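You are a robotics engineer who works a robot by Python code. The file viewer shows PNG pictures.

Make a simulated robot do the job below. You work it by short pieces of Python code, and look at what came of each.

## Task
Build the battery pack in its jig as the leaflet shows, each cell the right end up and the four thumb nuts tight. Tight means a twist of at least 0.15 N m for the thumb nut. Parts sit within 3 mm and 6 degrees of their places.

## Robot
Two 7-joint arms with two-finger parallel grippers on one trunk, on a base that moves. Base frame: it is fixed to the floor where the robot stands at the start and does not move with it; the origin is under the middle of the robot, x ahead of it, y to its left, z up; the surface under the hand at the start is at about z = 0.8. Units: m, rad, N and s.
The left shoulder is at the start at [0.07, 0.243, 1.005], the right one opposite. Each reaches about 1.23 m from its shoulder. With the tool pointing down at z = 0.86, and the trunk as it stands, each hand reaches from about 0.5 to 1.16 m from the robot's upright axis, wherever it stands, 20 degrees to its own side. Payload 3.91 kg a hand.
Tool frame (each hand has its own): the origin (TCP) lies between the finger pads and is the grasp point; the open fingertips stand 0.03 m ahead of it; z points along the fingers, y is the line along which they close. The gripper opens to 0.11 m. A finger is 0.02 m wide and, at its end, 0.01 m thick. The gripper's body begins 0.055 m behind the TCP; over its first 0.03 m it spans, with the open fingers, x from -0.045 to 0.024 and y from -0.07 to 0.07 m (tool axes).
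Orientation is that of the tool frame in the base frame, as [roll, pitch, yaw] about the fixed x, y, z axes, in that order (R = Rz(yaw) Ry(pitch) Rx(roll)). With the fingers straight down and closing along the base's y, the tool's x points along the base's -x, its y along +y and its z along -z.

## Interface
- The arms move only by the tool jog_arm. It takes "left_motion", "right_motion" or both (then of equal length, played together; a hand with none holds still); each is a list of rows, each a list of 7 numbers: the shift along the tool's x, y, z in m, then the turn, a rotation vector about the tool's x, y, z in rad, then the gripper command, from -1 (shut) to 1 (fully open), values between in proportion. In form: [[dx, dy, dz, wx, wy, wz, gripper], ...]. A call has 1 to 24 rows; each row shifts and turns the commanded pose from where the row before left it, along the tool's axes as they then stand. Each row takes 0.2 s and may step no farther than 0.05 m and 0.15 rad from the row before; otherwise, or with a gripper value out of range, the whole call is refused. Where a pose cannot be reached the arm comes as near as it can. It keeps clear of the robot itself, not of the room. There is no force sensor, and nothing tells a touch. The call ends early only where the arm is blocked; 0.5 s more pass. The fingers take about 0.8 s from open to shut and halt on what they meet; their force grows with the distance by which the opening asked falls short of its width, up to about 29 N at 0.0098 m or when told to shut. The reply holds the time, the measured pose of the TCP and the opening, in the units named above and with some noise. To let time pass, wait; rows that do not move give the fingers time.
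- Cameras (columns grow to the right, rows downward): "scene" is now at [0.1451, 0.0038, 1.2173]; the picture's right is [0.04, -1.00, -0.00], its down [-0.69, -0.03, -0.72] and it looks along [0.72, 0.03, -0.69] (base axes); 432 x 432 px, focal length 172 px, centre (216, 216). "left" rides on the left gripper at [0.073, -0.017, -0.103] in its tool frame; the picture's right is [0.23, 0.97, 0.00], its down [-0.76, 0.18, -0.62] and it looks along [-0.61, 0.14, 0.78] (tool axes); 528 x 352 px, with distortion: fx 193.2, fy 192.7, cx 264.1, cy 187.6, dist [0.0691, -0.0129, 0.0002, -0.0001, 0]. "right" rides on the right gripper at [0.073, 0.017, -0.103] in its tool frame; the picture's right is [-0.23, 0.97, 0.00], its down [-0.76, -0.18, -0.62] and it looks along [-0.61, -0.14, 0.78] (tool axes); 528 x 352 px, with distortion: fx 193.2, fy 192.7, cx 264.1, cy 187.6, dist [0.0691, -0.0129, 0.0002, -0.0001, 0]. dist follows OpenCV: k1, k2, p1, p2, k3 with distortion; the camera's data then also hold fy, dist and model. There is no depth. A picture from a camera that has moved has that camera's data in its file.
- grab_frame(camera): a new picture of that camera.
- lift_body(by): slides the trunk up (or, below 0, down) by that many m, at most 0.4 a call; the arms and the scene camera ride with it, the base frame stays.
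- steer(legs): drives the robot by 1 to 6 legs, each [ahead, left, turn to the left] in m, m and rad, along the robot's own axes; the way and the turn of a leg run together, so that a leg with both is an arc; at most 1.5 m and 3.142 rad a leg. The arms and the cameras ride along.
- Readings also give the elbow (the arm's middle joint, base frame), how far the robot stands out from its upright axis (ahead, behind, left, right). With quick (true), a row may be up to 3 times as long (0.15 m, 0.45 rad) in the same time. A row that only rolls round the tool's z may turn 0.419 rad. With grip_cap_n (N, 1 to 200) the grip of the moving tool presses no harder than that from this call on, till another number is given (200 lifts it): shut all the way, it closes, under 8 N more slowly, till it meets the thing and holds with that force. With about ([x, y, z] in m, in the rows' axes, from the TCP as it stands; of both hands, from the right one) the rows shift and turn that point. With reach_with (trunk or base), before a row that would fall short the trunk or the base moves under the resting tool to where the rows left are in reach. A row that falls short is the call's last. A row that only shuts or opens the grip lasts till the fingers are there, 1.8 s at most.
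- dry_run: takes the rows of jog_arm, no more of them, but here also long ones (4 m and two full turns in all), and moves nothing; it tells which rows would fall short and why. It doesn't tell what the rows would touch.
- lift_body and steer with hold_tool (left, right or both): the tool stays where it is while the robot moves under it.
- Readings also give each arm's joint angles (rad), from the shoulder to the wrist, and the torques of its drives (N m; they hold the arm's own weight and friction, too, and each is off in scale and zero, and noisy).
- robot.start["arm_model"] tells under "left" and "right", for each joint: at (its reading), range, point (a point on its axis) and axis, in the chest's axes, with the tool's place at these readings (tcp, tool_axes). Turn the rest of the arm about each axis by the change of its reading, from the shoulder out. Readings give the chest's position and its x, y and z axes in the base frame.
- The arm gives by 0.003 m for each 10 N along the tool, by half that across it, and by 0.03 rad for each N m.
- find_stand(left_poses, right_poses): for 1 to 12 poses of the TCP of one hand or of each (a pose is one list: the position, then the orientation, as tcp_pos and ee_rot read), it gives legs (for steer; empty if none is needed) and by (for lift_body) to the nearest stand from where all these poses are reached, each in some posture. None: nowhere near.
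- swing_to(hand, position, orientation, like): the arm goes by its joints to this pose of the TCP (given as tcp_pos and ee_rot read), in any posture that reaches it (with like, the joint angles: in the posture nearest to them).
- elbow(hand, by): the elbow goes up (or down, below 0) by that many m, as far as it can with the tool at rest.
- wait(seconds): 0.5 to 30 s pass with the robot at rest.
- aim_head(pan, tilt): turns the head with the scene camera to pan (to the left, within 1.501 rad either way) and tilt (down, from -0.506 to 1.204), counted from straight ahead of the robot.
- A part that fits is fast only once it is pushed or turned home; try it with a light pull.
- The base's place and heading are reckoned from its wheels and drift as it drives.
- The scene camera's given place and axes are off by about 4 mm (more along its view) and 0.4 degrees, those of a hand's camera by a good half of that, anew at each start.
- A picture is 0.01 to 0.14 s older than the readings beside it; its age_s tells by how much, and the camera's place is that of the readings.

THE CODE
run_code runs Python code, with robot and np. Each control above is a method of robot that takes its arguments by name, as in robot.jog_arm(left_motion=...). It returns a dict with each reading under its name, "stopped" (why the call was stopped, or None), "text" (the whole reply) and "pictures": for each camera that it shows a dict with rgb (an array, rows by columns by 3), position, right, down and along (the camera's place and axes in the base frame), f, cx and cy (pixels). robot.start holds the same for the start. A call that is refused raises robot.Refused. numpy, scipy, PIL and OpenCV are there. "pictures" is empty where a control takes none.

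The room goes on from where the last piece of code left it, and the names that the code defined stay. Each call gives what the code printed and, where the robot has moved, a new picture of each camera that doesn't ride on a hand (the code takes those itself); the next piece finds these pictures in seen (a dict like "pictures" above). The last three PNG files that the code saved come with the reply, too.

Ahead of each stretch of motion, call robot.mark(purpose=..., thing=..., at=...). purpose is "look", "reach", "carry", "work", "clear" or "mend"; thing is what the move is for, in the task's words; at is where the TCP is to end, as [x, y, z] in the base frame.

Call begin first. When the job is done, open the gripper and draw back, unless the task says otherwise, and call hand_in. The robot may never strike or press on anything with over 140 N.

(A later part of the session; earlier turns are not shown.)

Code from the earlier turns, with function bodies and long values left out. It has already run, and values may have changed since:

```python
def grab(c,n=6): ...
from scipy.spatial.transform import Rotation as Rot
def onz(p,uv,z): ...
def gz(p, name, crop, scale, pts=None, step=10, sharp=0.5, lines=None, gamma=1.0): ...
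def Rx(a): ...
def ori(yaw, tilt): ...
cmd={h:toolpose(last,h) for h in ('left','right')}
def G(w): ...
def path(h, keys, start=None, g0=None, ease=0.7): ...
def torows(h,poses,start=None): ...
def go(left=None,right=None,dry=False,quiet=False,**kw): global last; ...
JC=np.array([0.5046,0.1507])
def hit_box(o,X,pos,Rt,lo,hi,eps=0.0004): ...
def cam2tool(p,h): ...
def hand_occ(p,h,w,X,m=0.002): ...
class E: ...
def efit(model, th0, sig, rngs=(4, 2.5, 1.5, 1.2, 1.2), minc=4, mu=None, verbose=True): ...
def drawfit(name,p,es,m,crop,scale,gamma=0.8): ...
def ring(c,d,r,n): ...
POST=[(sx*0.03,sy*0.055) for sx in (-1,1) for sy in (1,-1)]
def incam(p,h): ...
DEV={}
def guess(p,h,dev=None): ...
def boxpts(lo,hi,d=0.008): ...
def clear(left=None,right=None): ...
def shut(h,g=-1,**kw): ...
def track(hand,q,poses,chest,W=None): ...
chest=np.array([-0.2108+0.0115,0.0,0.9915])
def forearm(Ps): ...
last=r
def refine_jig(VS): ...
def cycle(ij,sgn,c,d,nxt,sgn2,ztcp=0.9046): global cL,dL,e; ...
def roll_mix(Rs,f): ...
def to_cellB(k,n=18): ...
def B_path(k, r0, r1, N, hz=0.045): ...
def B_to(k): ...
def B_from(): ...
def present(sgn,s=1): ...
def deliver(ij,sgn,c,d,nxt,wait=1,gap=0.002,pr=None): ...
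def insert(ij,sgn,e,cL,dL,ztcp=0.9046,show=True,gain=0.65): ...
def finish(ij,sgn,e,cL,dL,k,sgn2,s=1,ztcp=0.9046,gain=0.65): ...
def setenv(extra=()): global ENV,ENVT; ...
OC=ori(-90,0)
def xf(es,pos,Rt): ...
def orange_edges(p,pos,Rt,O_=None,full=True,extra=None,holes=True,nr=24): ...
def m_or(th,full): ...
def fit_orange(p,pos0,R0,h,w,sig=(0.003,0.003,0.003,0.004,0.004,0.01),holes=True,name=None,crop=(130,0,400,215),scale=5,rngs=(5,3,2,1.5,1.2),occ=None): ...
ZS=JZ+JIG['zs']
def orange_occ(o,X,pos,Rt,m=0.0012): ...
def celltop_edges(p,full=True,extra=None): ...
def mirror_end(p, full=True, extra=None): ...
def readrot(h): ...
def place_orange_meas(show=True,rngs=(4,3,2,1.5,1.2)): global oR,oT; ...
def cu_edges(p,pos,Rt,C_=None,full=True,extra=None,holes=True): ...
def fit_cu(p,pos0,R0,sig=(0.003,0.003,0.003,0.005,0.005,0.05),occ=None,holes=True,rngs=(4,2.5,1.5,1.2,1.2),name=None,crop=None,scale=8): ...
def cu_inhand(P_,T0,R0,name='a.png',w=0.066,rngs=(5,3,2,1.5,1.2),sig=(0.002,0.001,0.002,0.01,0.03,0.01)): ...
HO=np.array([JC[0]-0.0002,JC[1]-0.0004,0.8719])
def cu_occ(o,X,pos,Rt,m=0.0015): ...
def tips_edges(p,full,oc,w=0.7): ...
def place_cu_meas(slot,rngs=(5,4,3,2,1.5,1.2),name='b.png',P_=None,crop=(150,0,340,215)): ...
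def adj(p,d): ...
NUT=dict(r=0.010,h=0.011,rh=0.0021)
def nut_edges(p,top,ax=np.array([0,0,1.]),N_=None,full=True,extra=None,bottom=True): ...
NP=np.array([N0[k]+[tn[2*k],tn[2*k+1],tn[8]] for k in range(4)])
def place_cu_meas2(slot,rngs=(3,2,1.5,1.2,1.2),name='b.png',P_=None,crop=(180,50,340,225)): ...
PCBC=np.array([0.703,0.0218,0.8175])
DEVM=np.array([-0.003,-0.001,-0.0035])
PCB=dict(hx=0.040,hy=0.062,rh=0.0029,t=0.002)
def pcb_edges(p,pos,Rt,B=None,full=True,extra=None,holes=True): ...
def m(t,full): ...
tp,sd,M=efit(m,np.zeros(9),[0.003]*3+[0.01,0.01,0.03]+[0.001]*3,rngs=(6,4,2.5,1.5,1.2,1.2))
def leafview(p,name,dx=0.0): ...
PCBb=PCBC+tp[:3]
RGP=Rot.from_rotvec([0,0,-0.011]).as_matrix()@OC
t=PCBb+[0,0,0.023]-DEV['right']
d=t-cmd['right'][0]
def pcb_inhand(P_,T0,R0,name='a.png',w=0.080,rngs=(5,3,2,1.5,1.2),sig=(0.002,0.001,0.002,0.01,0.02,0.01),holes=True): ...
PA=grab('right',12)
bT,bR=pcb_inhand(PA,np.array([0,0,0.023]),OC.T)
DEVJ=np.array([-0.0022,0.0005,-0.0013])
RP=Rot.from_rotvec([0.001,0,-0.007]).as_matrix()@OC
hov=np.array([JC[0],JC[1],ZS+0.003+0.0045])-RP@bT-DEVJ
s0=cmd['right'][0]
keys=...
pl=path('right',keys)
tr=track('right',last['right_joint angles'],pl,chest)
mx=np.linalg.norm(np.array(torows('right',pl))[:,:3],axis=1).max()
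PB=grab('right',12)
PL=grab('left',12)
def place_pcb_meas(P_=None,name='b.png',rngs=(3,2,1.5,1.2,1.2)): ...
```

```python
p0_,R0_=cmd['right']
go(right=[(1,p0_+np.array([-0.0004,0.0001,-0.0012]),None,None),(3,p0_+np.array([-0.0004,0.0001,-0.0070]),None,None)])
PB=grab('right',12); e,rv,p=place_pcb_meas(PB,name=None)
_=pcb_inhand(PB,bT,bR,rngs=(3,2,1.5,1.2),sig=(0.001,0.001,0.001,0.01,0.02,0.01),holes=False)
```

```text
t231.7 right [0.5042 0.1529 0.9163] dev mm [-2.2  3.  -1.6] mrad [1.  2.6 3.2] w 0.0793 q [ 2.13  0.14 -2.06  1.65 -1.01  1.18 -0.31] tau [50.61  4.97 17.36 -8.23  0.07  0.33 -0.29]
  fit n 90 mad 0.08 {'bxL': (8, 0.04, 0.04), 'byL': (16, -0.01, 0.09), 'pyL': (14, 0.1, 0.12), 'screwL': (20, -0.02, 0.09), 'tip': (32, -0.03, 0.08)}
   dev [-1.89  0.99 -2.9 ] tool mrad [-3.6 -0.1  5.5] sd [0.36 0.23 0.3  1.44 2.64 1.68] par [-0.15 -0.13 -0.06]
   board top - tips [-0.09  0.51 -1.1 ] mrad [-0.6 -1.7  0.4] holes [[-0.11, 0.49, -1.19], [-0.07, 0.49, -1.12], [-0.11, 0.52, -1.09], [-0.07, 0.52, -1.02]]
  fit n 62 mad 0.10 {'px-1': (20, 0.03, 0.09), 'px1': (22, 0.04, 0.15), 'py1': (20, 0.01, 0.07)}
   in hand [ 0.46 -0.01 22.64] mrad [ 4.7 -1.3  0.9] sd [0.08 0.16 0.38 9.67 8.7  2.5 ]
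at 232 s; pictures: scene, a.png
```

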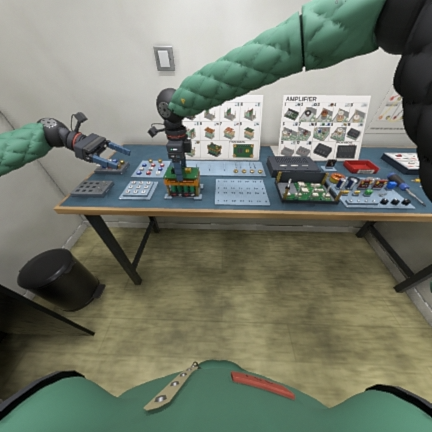

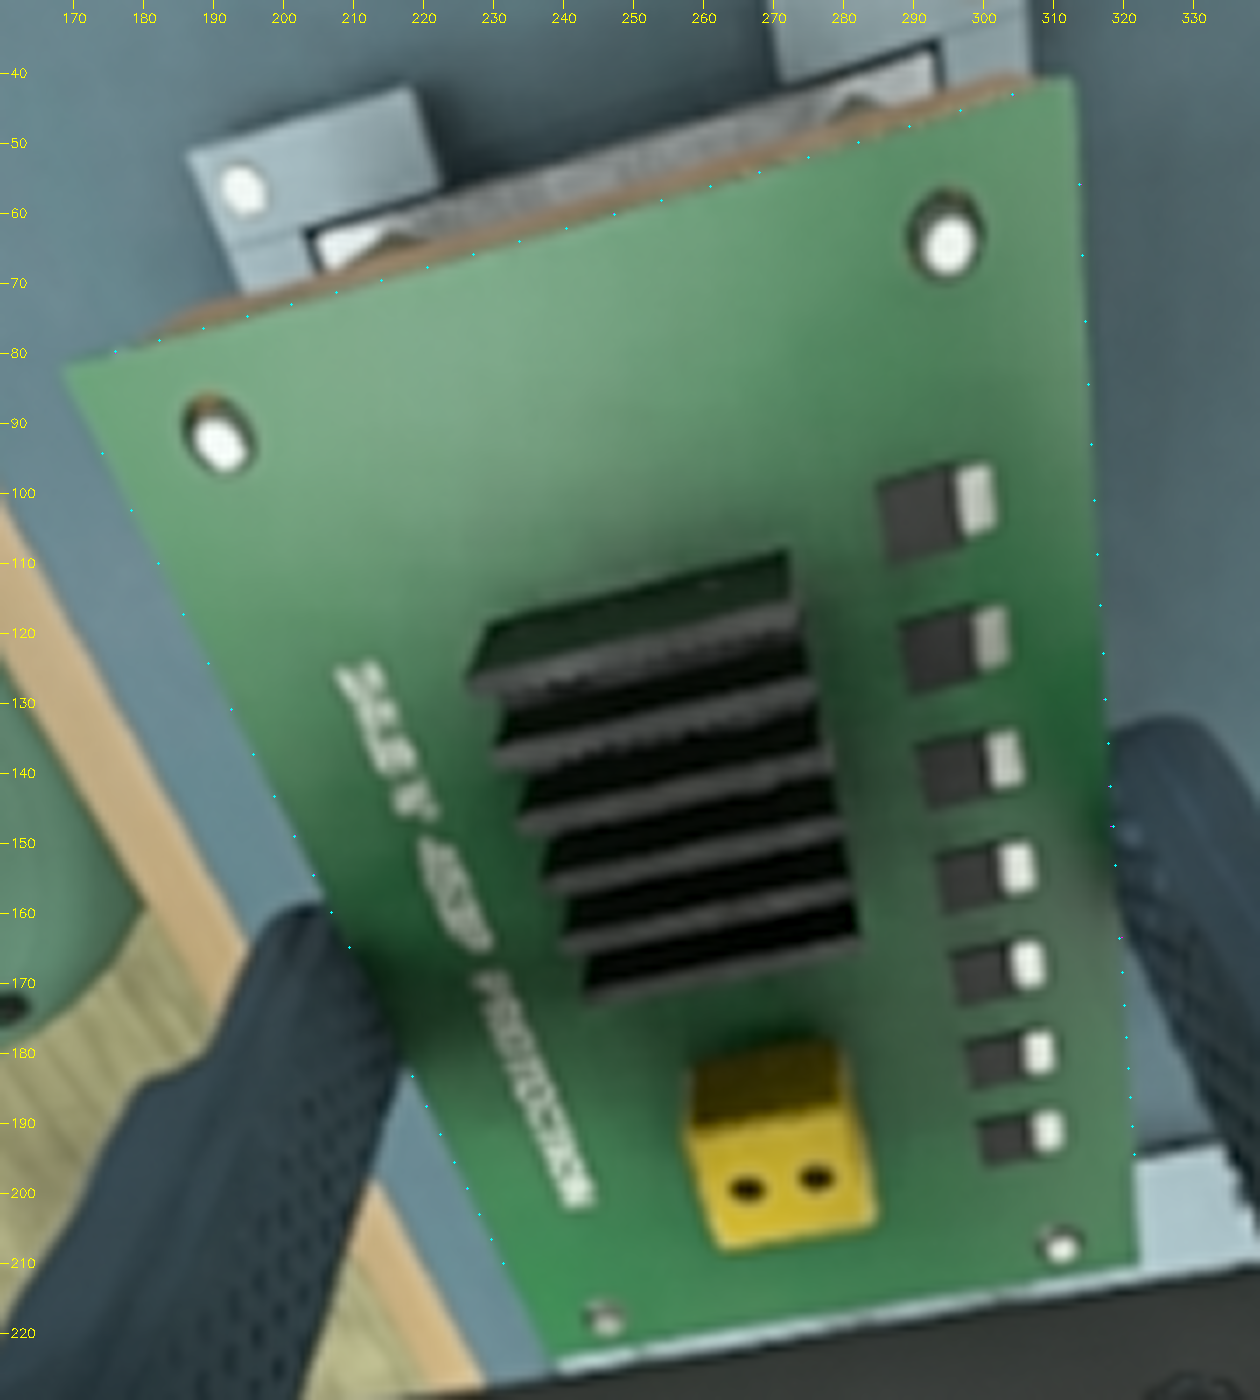

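```python
p0_,R0_=cmd['right']
go(right=[(4,p0_+np.array([0,-0.0003,-0.0108]),None,None)])
PB=grab('right',12); e,rv,p=place_pcb_meas(PB,name=None)
_=pcb_inhand(PB,bT,bR,rngs=(3,2,1.5,1.2),sig=(0.001,0.001,0.001,0.01,0.02,0.01),holes=False)
PL=grab('left',12); gz(PL,'c.png',(220,10,320,120),10)
```

```text
t232.7 right [0.5055 0.1525 0.9056] dev mm [-0.9  2.9 -1.5] mrad [2.  2.6 3.2] w 0.0793 q [ 2.12  0.14 -2.07  1.65 -1.02  1.17 -0.31] tau [48.88  4.49 16.17 -7.95  0.18  0.53 -0.26]
  fit n 90 mad 0.09 {'bxL': (8, -0.04, 0.1), 'byL': (16, 0.03, 0.04), 'pyL': (14, 0.09, 0.12), 'screwL': (20, 0.08, 0.13), 'tip': (32, -0.02, 0.09)}
   dev [-1.86  1.15 -1.79] tool mrad [-4.  -0.4  4.3] sd [0.33 0.21 0.27 1.38 2.63 1.57] par [-0.18 -0.16 -0.13]
   board top - tips [ -0.05   0.36 -10.79] mrad [-0.9 -2.  -0.7] holes [[-0.01, 0.38, -10.9], [-0.09, 0.38, -10.8], [-0.01, 0.34, -10.79], [-0.09, 0.34, -10.68]]
  fit n 62 mad 0.11 {'px-1': (20, 0.01, 0.09), 'px1': (22, 0.01, 0.14), 'py1': (20, 0.0, 0.05)}
   in hand [ 0.46  0.01 22.63] mrad [ 3.6 -1.   1.5] sd [0.09 0.16 0.4  9.7  9.25 2.7 ]
at 233 s; pictures: scene, a.png, c.png
```

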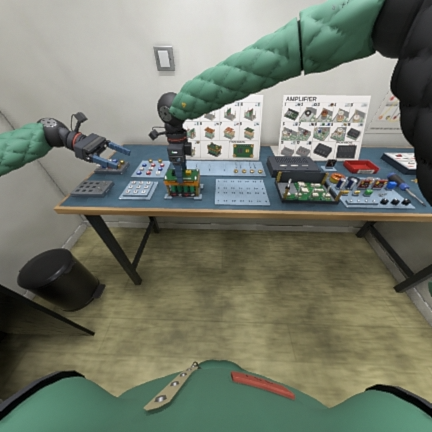

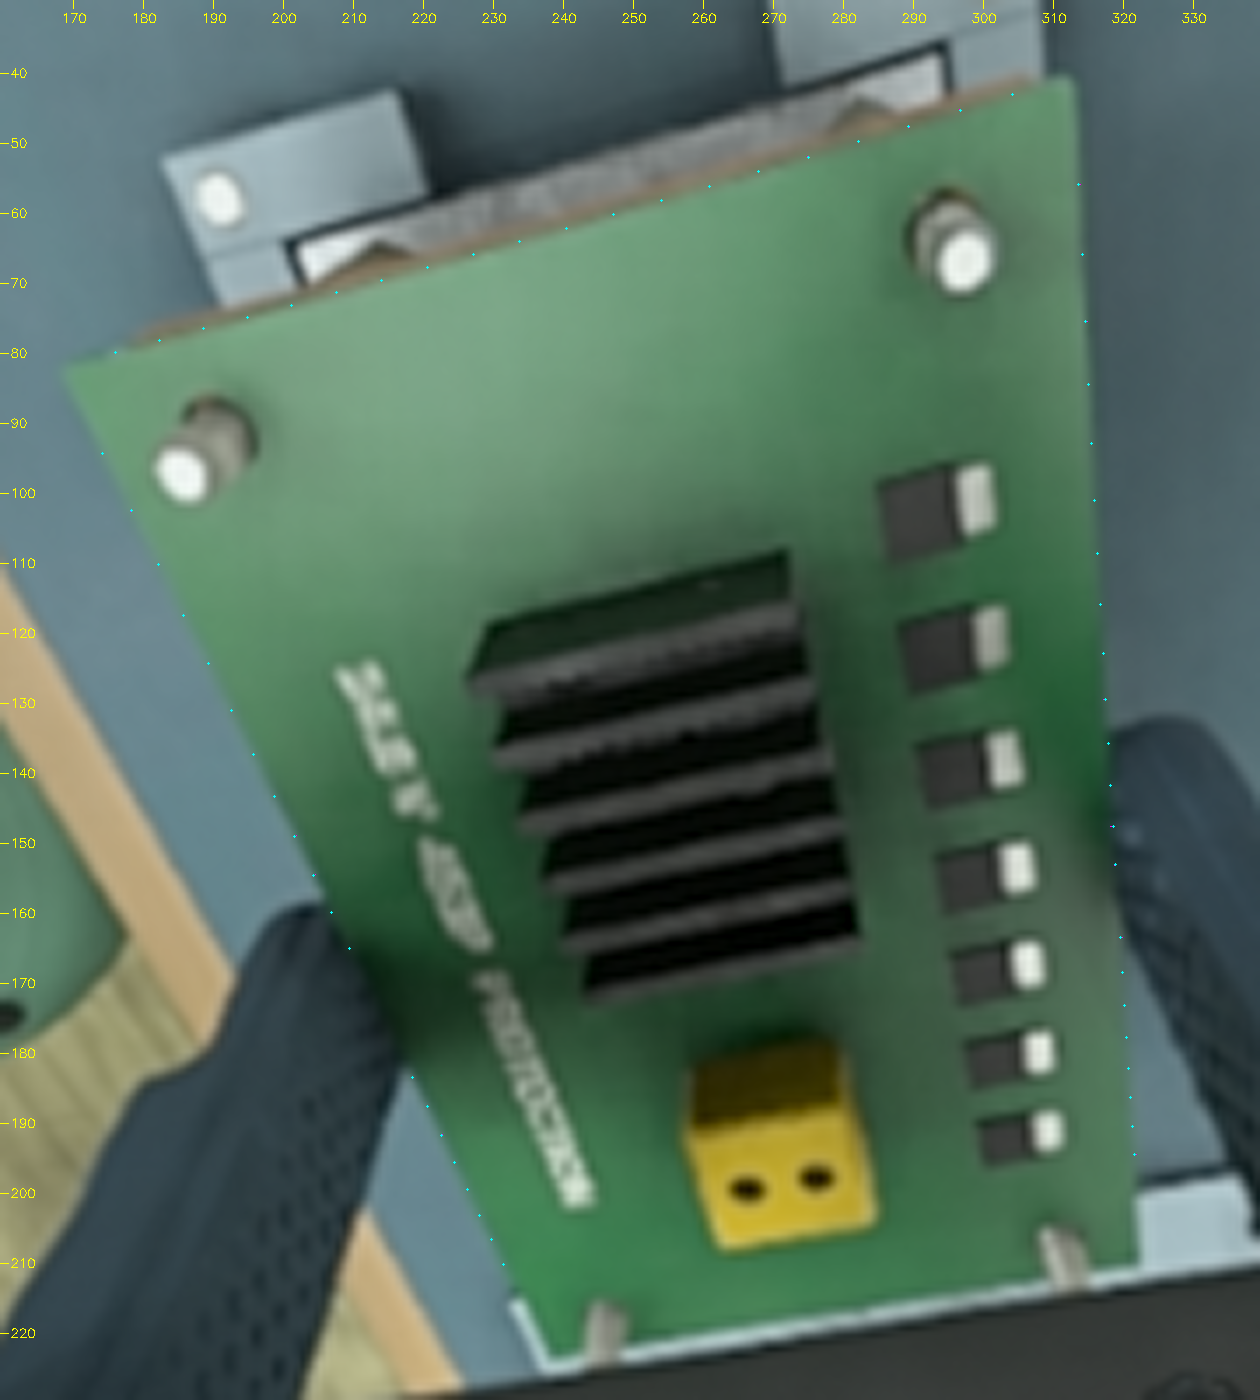

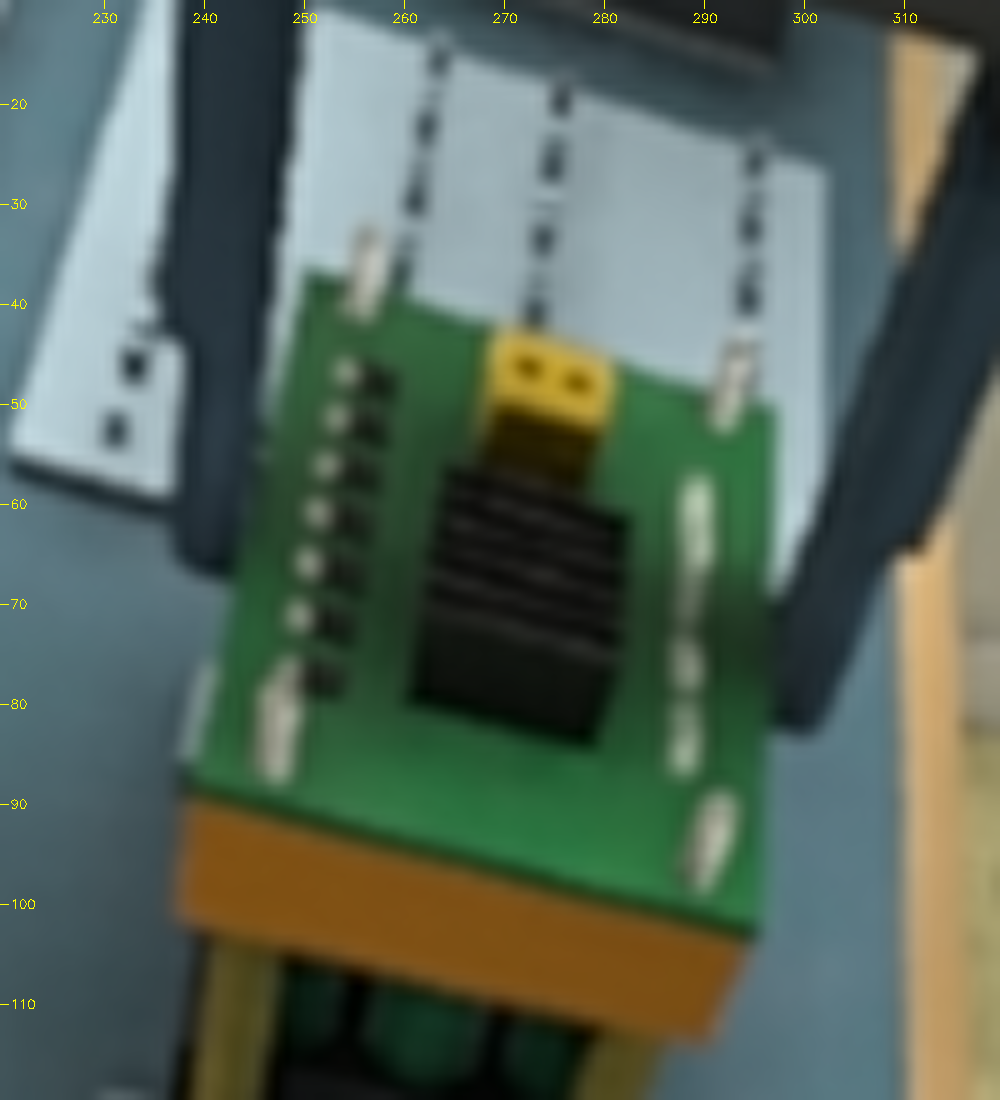

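```python
robot.mark(purpose='clear',thing='circuit board',at=(cmd['right'][0]+[0,0,0.04]).tolist())
pP=p
shut('right',G(0.090))
ZP=ZS-0.0108; BC=np.array([JC[0],JC[1]+0.0002,ZP])
for nm,uv in (('hs base',(228.8,118.6)),('hs base',(272.6,107.6)),('con base',(258,182.5)),('con base',(279.3,178))): print(nm,np.round((onz(pP,np.array(uv),ZP)-BC)*1000,1))
for h in (0.012,0.014,0.016,0.018):
    print(h,[np.round((onz(pP,np.array(uv),ZP+h)-BC)[:2]*1000,1).tolist() for uv in ((225.7,127),(273.8,115),(243,173),(282.3,164.5),(257,191.5),(281,187),(262,208.3),(284.8,204.2))])
print([np.round((onz(pP,np.array(uv),ZP+0.002)-BC)[:2]*1000,1).tolist() for uv in ((285,98.3),(301,95.7),(301.7,105.5),(300,196),(311.3,194))])
def tq(n=30):
    v=np.array([robot.grab_frame(camera='scene')['right_joint torques'] for i in range(n)]); return v.mean(0),v.std(0)
r=robot.grab_frame(camera='scene'); print(r.keys())
```

```text
t233.3 right [0.5055 0.152  0.9048] dev mm [-0.9  2.4 -2.3] mrad [-0.  -1.6  2.2] w 0.0895 q [ 2.12  0.14 -2.07  1.66 -1.02  1.16 -0.3 ] tau [51.05  4.28 16.73 -7.76  0.12  0.35 -0.28]
hs base [-14.2  35.9   0. ]
hs base [14.1 36.   0. ]
con base [ -9.  -17.6   0. ]
con base [  8.5 -17.2   0. ]
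0.012 [[-14.6, 35.3], [14.3, 35.5], [-14.6, 1.7], [13.3, 2.1], [-9.4, -16.9], [9.0, -16.9], [-9.9, -35.0], [8.8, -34.9]]
0.014 [[-14.1, 36.0], [14.3, 36.2], [-14.0, 3.0], [13.4, 3.4], [-8.9, -15.3], [9.1, -15.3], [-9.4, -33.1], [8.9, -32.9]]
0.016 [[-13.5, 36.6], [14.3, 36.9], [-13.4, 4.3], [13.4, 4.6], [-8.4, -13.7], [9.3, -13.7], [-9.0, -31.2], [9.1, -31.0]]
0.018 [[-12.9, 37.3], [14.4, 37.5], [-12.9, 5.5], [13.5, 5.9], [-8.0, -12.1], [9.4, -12.1], [-8.5, -29.2], [9.2, -29.1]]
[[22.2, 39.9], [31.4, 39.1], [31.3, 33.6], [22.0, -38.1], [31.3, -38.1]]
dict_keys(['stopped', 'text', 'taken', 'pictures'])
at 233 s; pictures: scene
```

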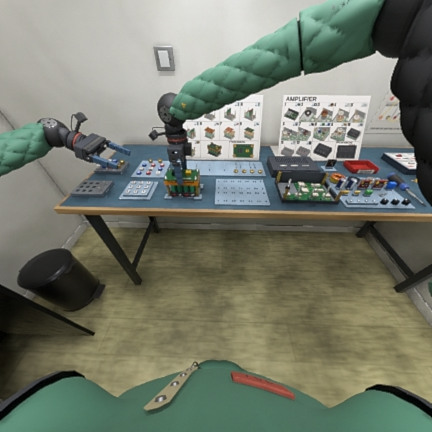

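```python
HS=(BC+[-0.0142,0.003,0],BC+[0.0142,0.036,0.014]); CN=(BC+[-0.009,-0.035,0],BC+[0.009,-0.017,0.012]); CH=(BC+[0.022,-0.039,0],BC+[0.0315,0.040,0.0025])
def envpack(nuts): setenv([boxpts(BC+[-0.04,-0.062,-0.02],BC+[0.04,0.062,0]),boxpts(*HS,d=0.002),boxpts(*CN,d=0.002)]+[boxpts(n-[0.007,0.007,0.01],n+[0.007,0.007,0]) for n in nuts])
envpack(NP[1:])
NZ=0.024
RN=ori(-35,0); gn=NP[0]+[0,0,NZ]-DEVM; pre=gn+[0,0,0.011]
s0=cmd['right'][0]
keys=[(2,s0+[0,0,0.034],None,None),(2,s0+[0.025,-0.03,0.046],ori(-82,0),None),(6,pre+[-0.008,0.012,0.045],RN,G(0.028)),(3,pre,None,None)]
pl=path('right',keys); tr=track('right',last['right_joint angles'],pl,chest)
print('forearm',min(forearm(t[1]) for t in tr),np.round(tr[-1][0],2),np.round(tr[-1][1][3],3)); clear(None,pl)
a=np.array(torows('right',pl)); print(np.round(np.linalg.norm(a[:,:3],axis=1),3),np.round(np.linalg.norm(a[:,3:6],axis=1),3))
```

```text
forearm 0.22999616949468257 [ 1.92  0.43 -2.03  1.47 -1.21  1.32 -1.61] [ 0.341 -0.435  1.155]
 Lbody [238 238 238 238 238 238 238 238 238 238 238 238 238]
 Lfing [153 153 153 153 153 153 153 153 153 153 153 153 153]
 Rbody [ 79  98 105 110 107 101 108 116 117 120 113 102  92]
 Rfing [10 27 31 27 22 35 72 84 73 56 38 21 11]
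   L-R [116 126 138 153 171 198 230 265 297 321 325 329 332]
[0.015 0.019 0.017 0.024 0.033 0.041 0.044 0.042 0.036 0.026 0.018 0.019 0.011] [0.    0.    0.066 0.08  0.133 0.147 0.151 0.147 0.133 0.11  0.    0.    0.   ]
at 233 s; pictures: none, as the robot has not moved
```

```python
keys=[(2,s0+[0,0,0.034],None,None),(2,s0+[0.025,-0.03,0.046],ori(-80,0),None),(6,pre+[-0.008,0.012,0.045],ori(-40,0),G(0.028)),(3,pre,RN,None)]
pl=path('right',keys); a=np.array(torows('right',pl)); assert np.linalg.norm(a[:,3:6],axis=1).max()<0.15
robot.mark(purpose='reach',thing='thumb nut',at=gn.tolist())
go(right=pl); DEV['right']=DEVM.copy()
def fit_nut(p,top0,ax=np.array([0,0,1.]),w=0.028,sig=(0.003,0.003,0.001),rngs=(7,5,3,2,1.5,1.2),name='a.png',bottom=True,pt=False,extra=None):
    m=lambda t,full:[(p,nut_edges(p,top0+t[:3],ax,dict(NUT,r=NUT['r']+t[3]),full,lambda X:hand_occ(p,'right',w+0.002,X,0.001)|(extra(X) if extra else False),bottom))]
    t,sd,M=efit(m,np.zeros(4),list(sig)+[0.0001],rngs=rngs)
    if name: drawfit(name,p,m(t,True)[0][1],M[0],(220,115,310,205),12)
    return top0+t[:3],sd
PN=grab('right',12); pr=guess(PN,'right')
n1,sd=fit_nut(pr,NP[0]); print(n1,n1-NP[0],sd*1000)
gz(PN,'b.png',(120,20,400,240),5)
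```

```text
t236.3 right [ 0.6608 -0.0645  0.8518] dev mm [-0.6  3.  -1.4] mrad [0.2 4.8 0.3] w 0.0285 q [ 1.92  0.42 -2.04  1.48 -1.21  1.3  -1.6 ] tau [57.37 -2.43 18.98 -5.14  0.06  0.38 -0.29]
  fit n 57 mad 0.15 {'nbot': (12, -0.11, 0.12), 'nfar': (17, 0.11, 0.14), 'nhole': (10, -0.1, 0.1), 'nrim': (10, 0.36, 0.47), 'nside': (8, 0.04, 0.29)}
[ 0.6604 -0.0691  0.8152] [ 0.0021 -0.0006  0.0004] [0.3619 0.3827 0.8667 0.0811]
at 236 s; pictures: scene, a.png, b.png
```

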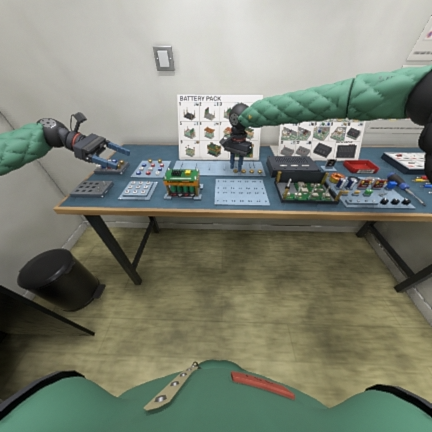

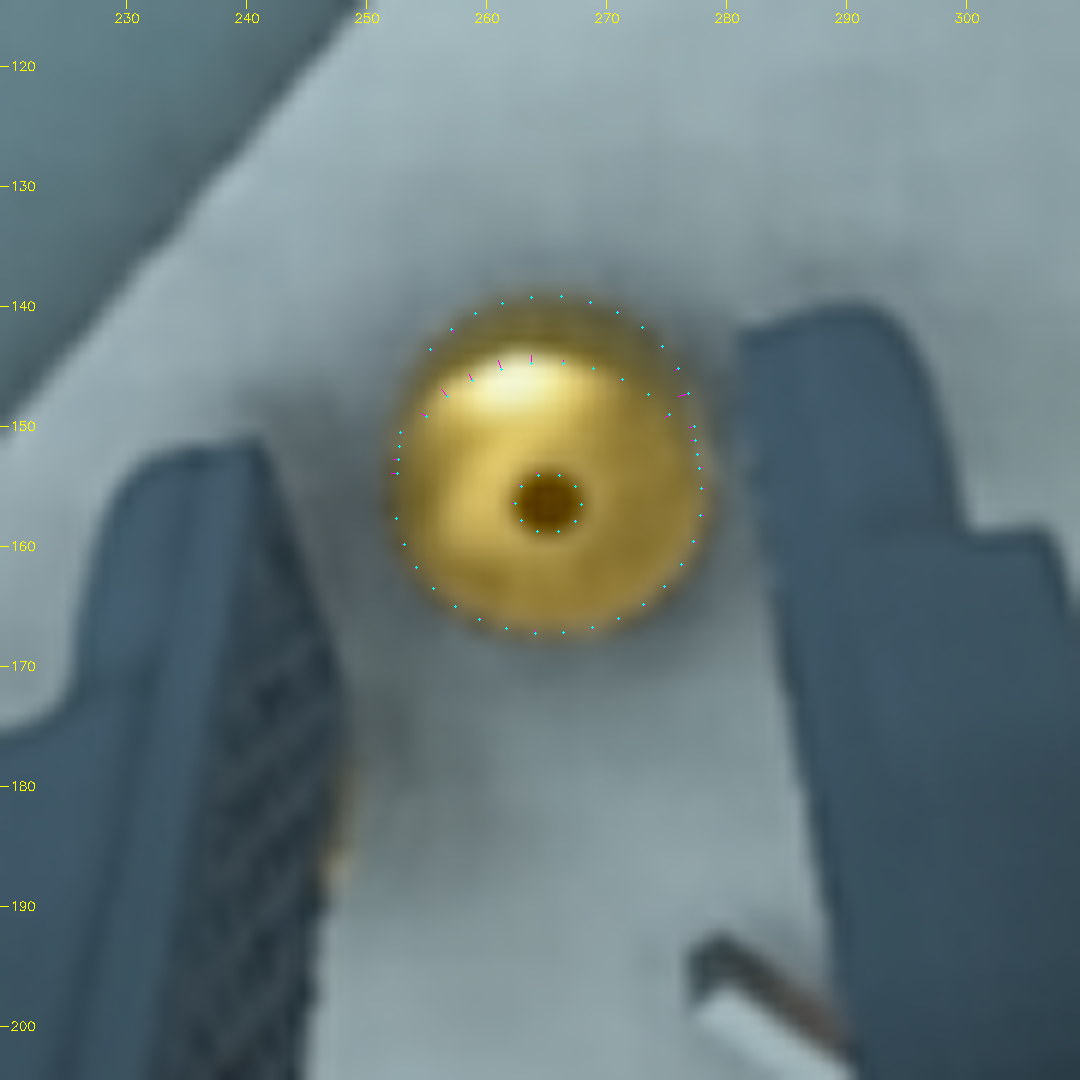

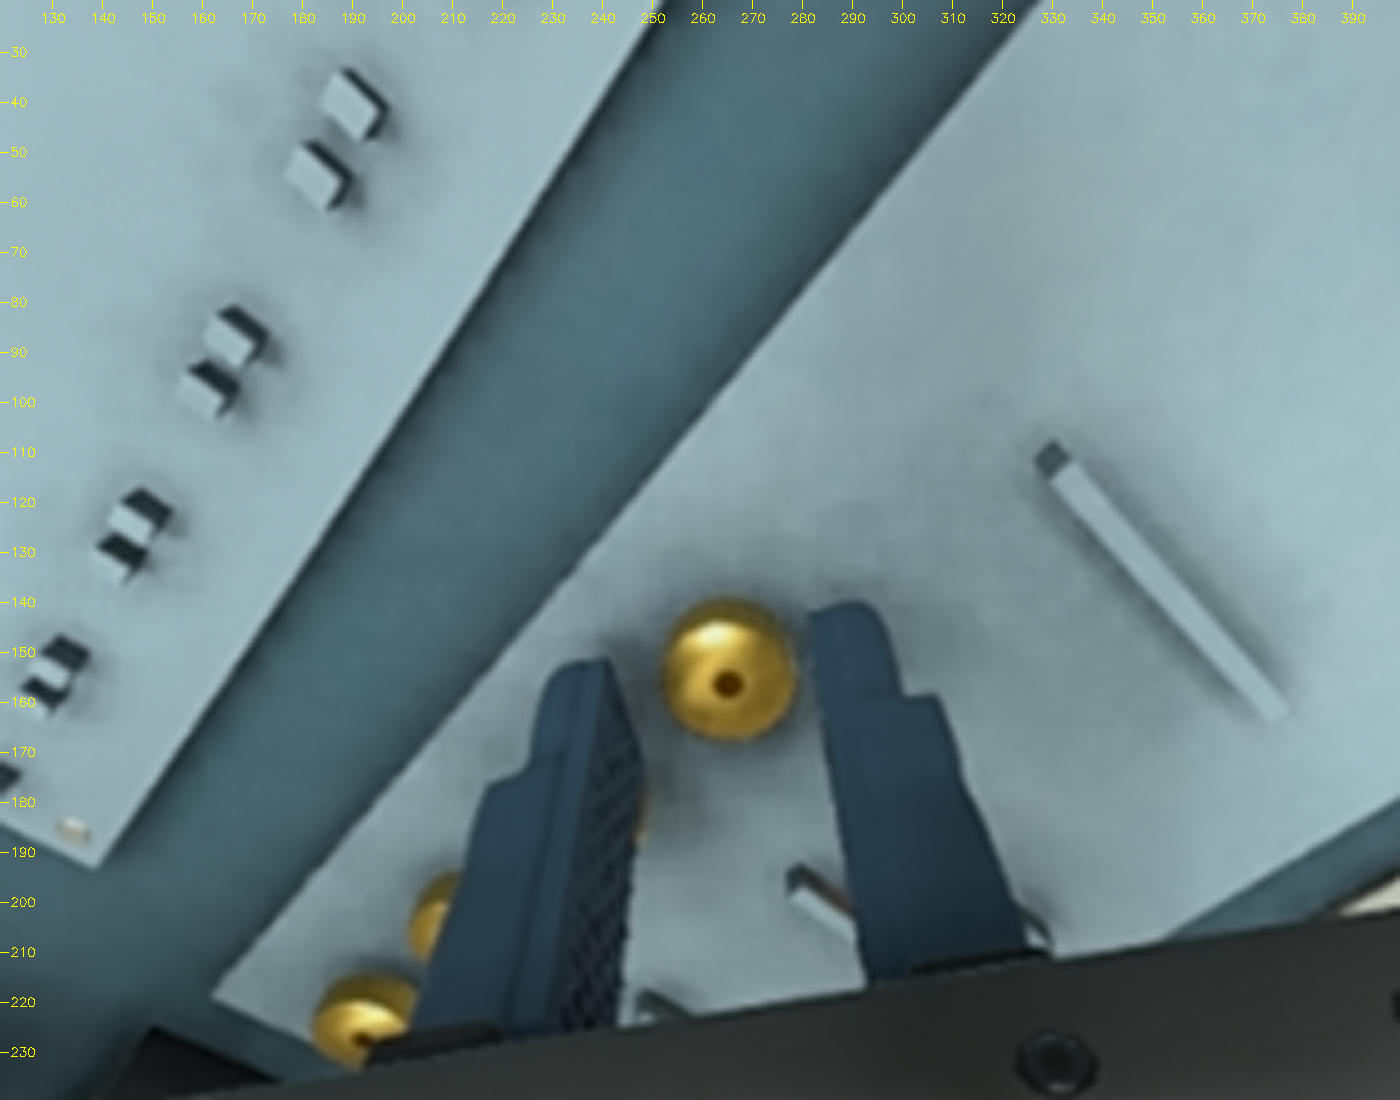

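```python
def fit_nuts(pr,idx,w=0.028,name=None):
    m=lambda t,full:[(adj(pr,t),sum([nut_edges(adj(pr,t),NP[k],full=full,extra=lambda X:hand_occ(adj(pr,t),'right',w+0.002,X,0.002)) for k in idx],[]))]
    t,sd,M=efit(m,np.zeros(6),[0.003,0.003,0.0015]+[0.004,0.004,0.008],rngs=(6,4,3,2,1.5,1.2))
    p=adj(pr,t);pos,Rt=cam2tool(p,'right')
    if name: drawfit(name,p,m(t,True)[0][1],M[0],(170,120,310,240),9)
    print('   dev',np.round((pos-cmd['right'][0])*1000,2),'nut in tool',np.round(Rt.T@(NP[idx[0]]-pos)*1000,2),'sd',np.round(sd*1000,2))
    return pos,Rt
pos,Rt=fit_nuts(pr,[0,2,3],name='a.png')
print(RN.T@(n1-cmd['right'][0]-DEVM)*1000)
```

```text
fit n 60 mad 0.14 {'nbot': (15, -0.13, 0.13), 'nfar': (16, 0.11, 0.12), 'nhole': (10, -0.08, 0.09), 'nrim': (10, 0.38, 0.45), 'nside': (9, -0.13, 0.26)}
   dev [-4.9  -0.57 -4.26] nut in tool [-1.84  0.74 34.23] sd [0.76 0.73 1.   3.78 3.89 4.38]
[-2.0144  0.7024 34.579 ]
at 236 s; pictures: a.png
```

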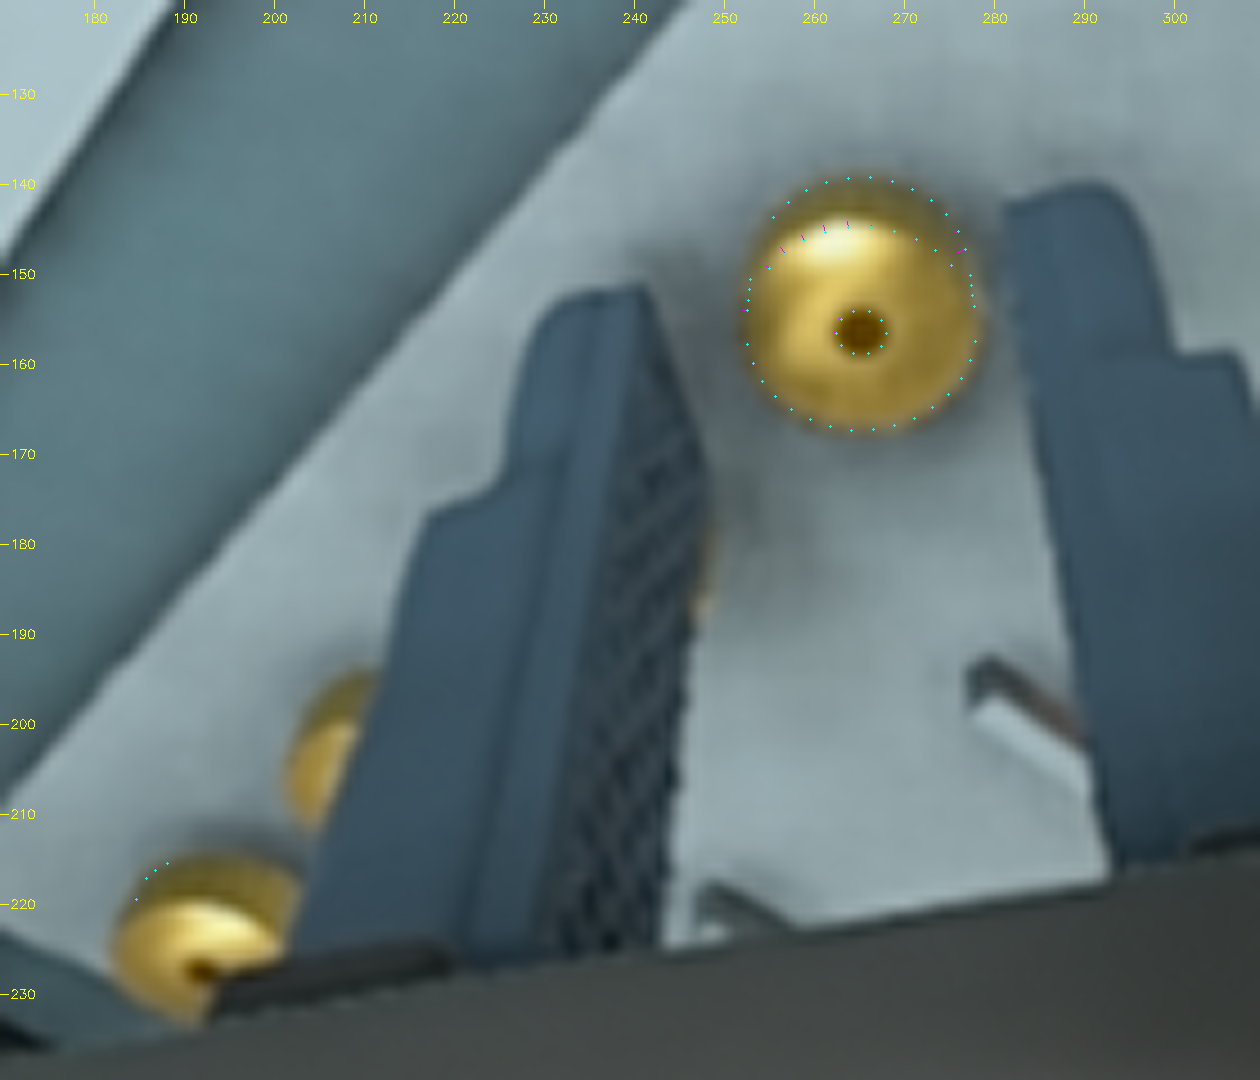

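```python
p0_,R0_=cmd['right']
go(right=[(3,p0_+R0_@np.array([-0.0015,0.0005,0.0103]),None,None)],quiet=True)
shut('right',G(0.015))
ZT=np.array([0,0,-1.])
def nut_inhand(P_,T0,name='a.png',w=0.020,sig=(0.002,0.001,0.001),rngs=(4,3,2,1.5,1.2),bottom=True):
    pt=incam(P_,'right'); T_,sd=fit_nut(pt,T0,ZT,w,sig,rngs,name,bottom); print('   nut in tool',np.round(T_*1000,2),'sd',np.round(sd*1000,2)); return T_
PA=grab('right',12); nT=nut_inhand(PA,np.array([0,0,NZ]))
```

```text
t237.9 right [ 0.6621 -0.0647  0.8416] dev mm [-0.8  3.2 -1.3] mrad [ 1.2 -4.5 -1.7] w 0.0211 q [ 1.91  0.42 -2.04  1.48 -1.23  1.28 -1.6 ] tau [56.63 -2.12 19.24 -5.82  0.22  0.54 -0.35]
  fit n 49 mad 0.18 {'nbot': (11, 0.02, 0.12), 'nfar': (15, 0.04, 0.14), 'nhole': (10, -0.14, 0.14), 'nrim': (9, 0.38, 0.58), 'nside': (4, -0.09, 0.42)}
   nut in tool [-0.29 -0.21 23.61] sd [0.51 0.18 0.84 0.08]
at 238 s; pictures: scene, a.png
```

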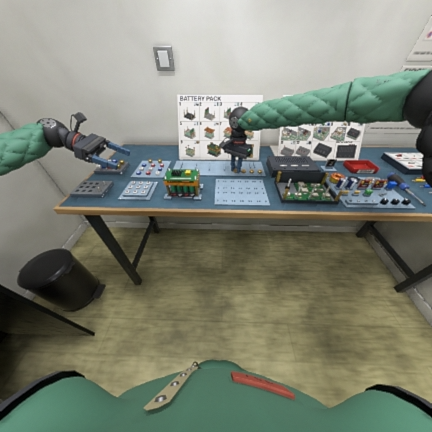

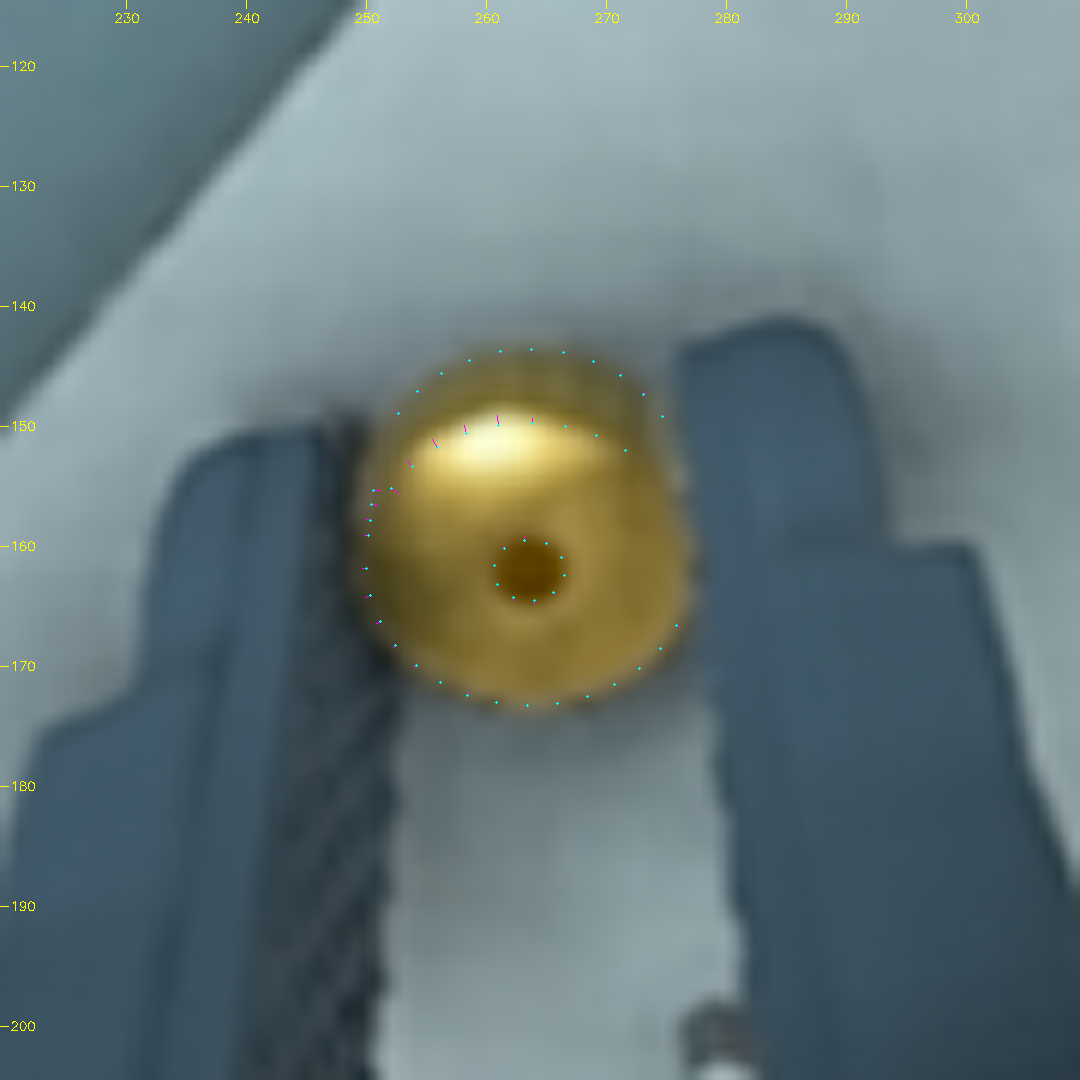

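```python
STUD={k:np.array([JC[0]+sx,JC[1]+sy,ZS]) for k,(sx,sy) in dict(FR=(0.03,-0.055),NL=(-0.03,0.055),NR=(-0.03,-0.055),FL=(0.03,0.055)).items()}
DEVJ=np.array([-0.002,0.0007,-0.0025]); DEV['right']=DEVJ.copy()
st=STUD['FR']; yaw=46; RS=ori(yaw,0)
hov=st+[0,0,0.010+0.0035]-RS@nT-DEVJ; print(hov)
s0=cmd['right'][0]
keys=[(2,s0+[0,0,0.028],ori(-24,0),None),(3,s0+[-0.03,0.04,0.092],ori(-3,0),None),(5,hov+[0.008,-0.011,0.024],ori(34,0),None),(2,hov+[0,0,0.010],RS,None),(1,hov,None,None)]
pl=path('right',keys); tr=track('right',last['right_joint angles'],pl,chest)
print('forearm',min(forearm(t[1]) for t in tr),np.round(tr[-1][0],2),np.round(tr[-1][1][3],3)); clear(None,pl)
a=np.array(torows('right',pl)); print(np.round(np.linalg.norm(a[:,:3],axis=1),3),np.round(np.linalg.norm(a[:,3:6],axis=1),3))
pl2=[(hov,RS@Rot.from_rotvec([0,0,0.1*i]).as_matrix(),0) for i in range(1,64)]
tr2=track('right',tr[-1][0],pl2,chest); print(np.round([t[0] for t in tr2[9::10]],2),np.round([t[1][3] for t in tr2[9::10]],3))
```

```text
[0.5362 0.0949 0.9328]
forearm 0.2303277320751867 [ 1.94  0.3  -1.81  1.64 -1.22  1.44 -2.68] [ 0.355 -0.368  1.177]
 Lbody [238 238 238 238 238 238 238 238 238 238 238 238 238]
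 Lfing [153 153 153 153 153 153 153 153 153 153 153 153 153]
 Rbody [ 92 105 126 133 125 112 106 109 112 113 107  99  89]
 Rfing [ 14  27  50  79  97 100  72  46  30  29  24  16   7]
   L-R [338 345 343 326 310 292 263 231 207 192 187 184 182]
[0.011 0.017 0.025 0.031 0.027 0.028 0.033 0.033 0.029 0.021 0.01  0.01  0.01 ] [0.088 0.104 0.12  0.123 0.124 0.129 0.131 0.131 0.129 0.126 0.113 0.096 0.   ]
[[ 2.02  0.28 -1.92  1.64 -1.14  1.35 -1.71]
 [ 2.12  0.24 -2.05  1.64 -1.02  1.25 -0.77]
 [ 2.23  0.17 -2.2   1.64 -0.87  1.14  0.14]
 [ 2.35  0.06 -2.38  1.64 -0.65  1.02  1.  ]
 [ 2.47 -0.09 -2.57  1.64 -0.36  0.92  1.79]
 [ 2.56 -0.26 -2.75  1.64 -0.01  0.88  2.53]] [[ 0.342 -0.357  1.215]
 [ 0.323 -0.337  1.26 ]
 [ 0.297 -0.303  1.31 ]
 [ 0.261 -0.25   1.359]
 [ 0.217 -0.177  1.396]
 [ 0.171 -0.091  1.411]]
at 238 s; pictures: none, as the robot has not moved
```

```python
robot.mark(purpose='carry',thing='thumb nut',at=(hov-[0,0,0.004]).tolist())
go(right=pl); print(last['text'][:900])
PB=grab('right',12); _=nut_inhand(PB,nT,name='a.png')
gz(PB,'b.png',(100,0,430,240),4.5)
PL=grab('left',12); gz(PL,'c.png',(220,0,320,120),10)
```

```text
t241.0 right [0.5366 0.0962 0.931 ] dev mm [ 0.4  1.3 -1.8] mrad [ 1.9 -1.   5.7] w 0.0211 q [ 1.94  0.3  -1.81  1.64 -1.24  1.42 -2.68] tau [53.4   0.05 20.25 -5.55  0.12  0.37 -0.27]
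time_s: 241.0
left_tcp_pos: [0.512, 0.3854, 0.9495]
left_ee_rot: [-3.135, -1.153, -1.579]
left_grip_width: 0.0964
left_joint angles: [1.346, 1.278, -1.244, 1.759, 2.585, -1.196, 1.881]
left_joint torques: [27.85, 5.99, 20.62, -0.53, 1.07, 0.24, -0.01]
left_elbow: [0.0436, 0.7465, 0.9775]
right_tcp_pos: [0.5366, 0.0962, 0.931]
right_ee_rot: [3.141, 0.002, -2.333]
right_grip_width: 0.0211
right_joint angles: [1.936, 0.298, -1.812, 1.642, -1.237, 1.417, -2.677]
right_joint torques: [53.4, 0.05, 20.25, -5.55, 0.12, 0.37, -0.27]
right_elbow: [0.3467, -0.3723, 1.188]
right joints allow a turn about the tool's z of: [6.109, -0.349]
trunk travel left (down, up): [-0.455, 0.485]
robot x, y, heading: [-0.217, -0.0004, -0.004]
stands out: [0.811, 0.27, 0.839, 0.445]
chest position: [-0.2083, 0.0036, 1.0086]
chest axes: [[0.9999, -0.005, -0.0095], [0.005, 1.0, -0.004], [0.0095, 0.0039, 0.9999]]
head
  fit n 46 mad 0.24 {'nbot': (8, 0.4, 0.4), 'nfar': (15, 0.06, 0.09), 'nhole': (9, -0.03, 0.46), 'nrim': (10, 0.24, 0.24), 'nside': (4, -0.07, 0.45)}
   nut in tool [-0.06 -0.09 23.4 ] sd [0.57 0.22 0.87 0.09]
at 241 s; pictures: scene, a.png, b.png, c.png
```

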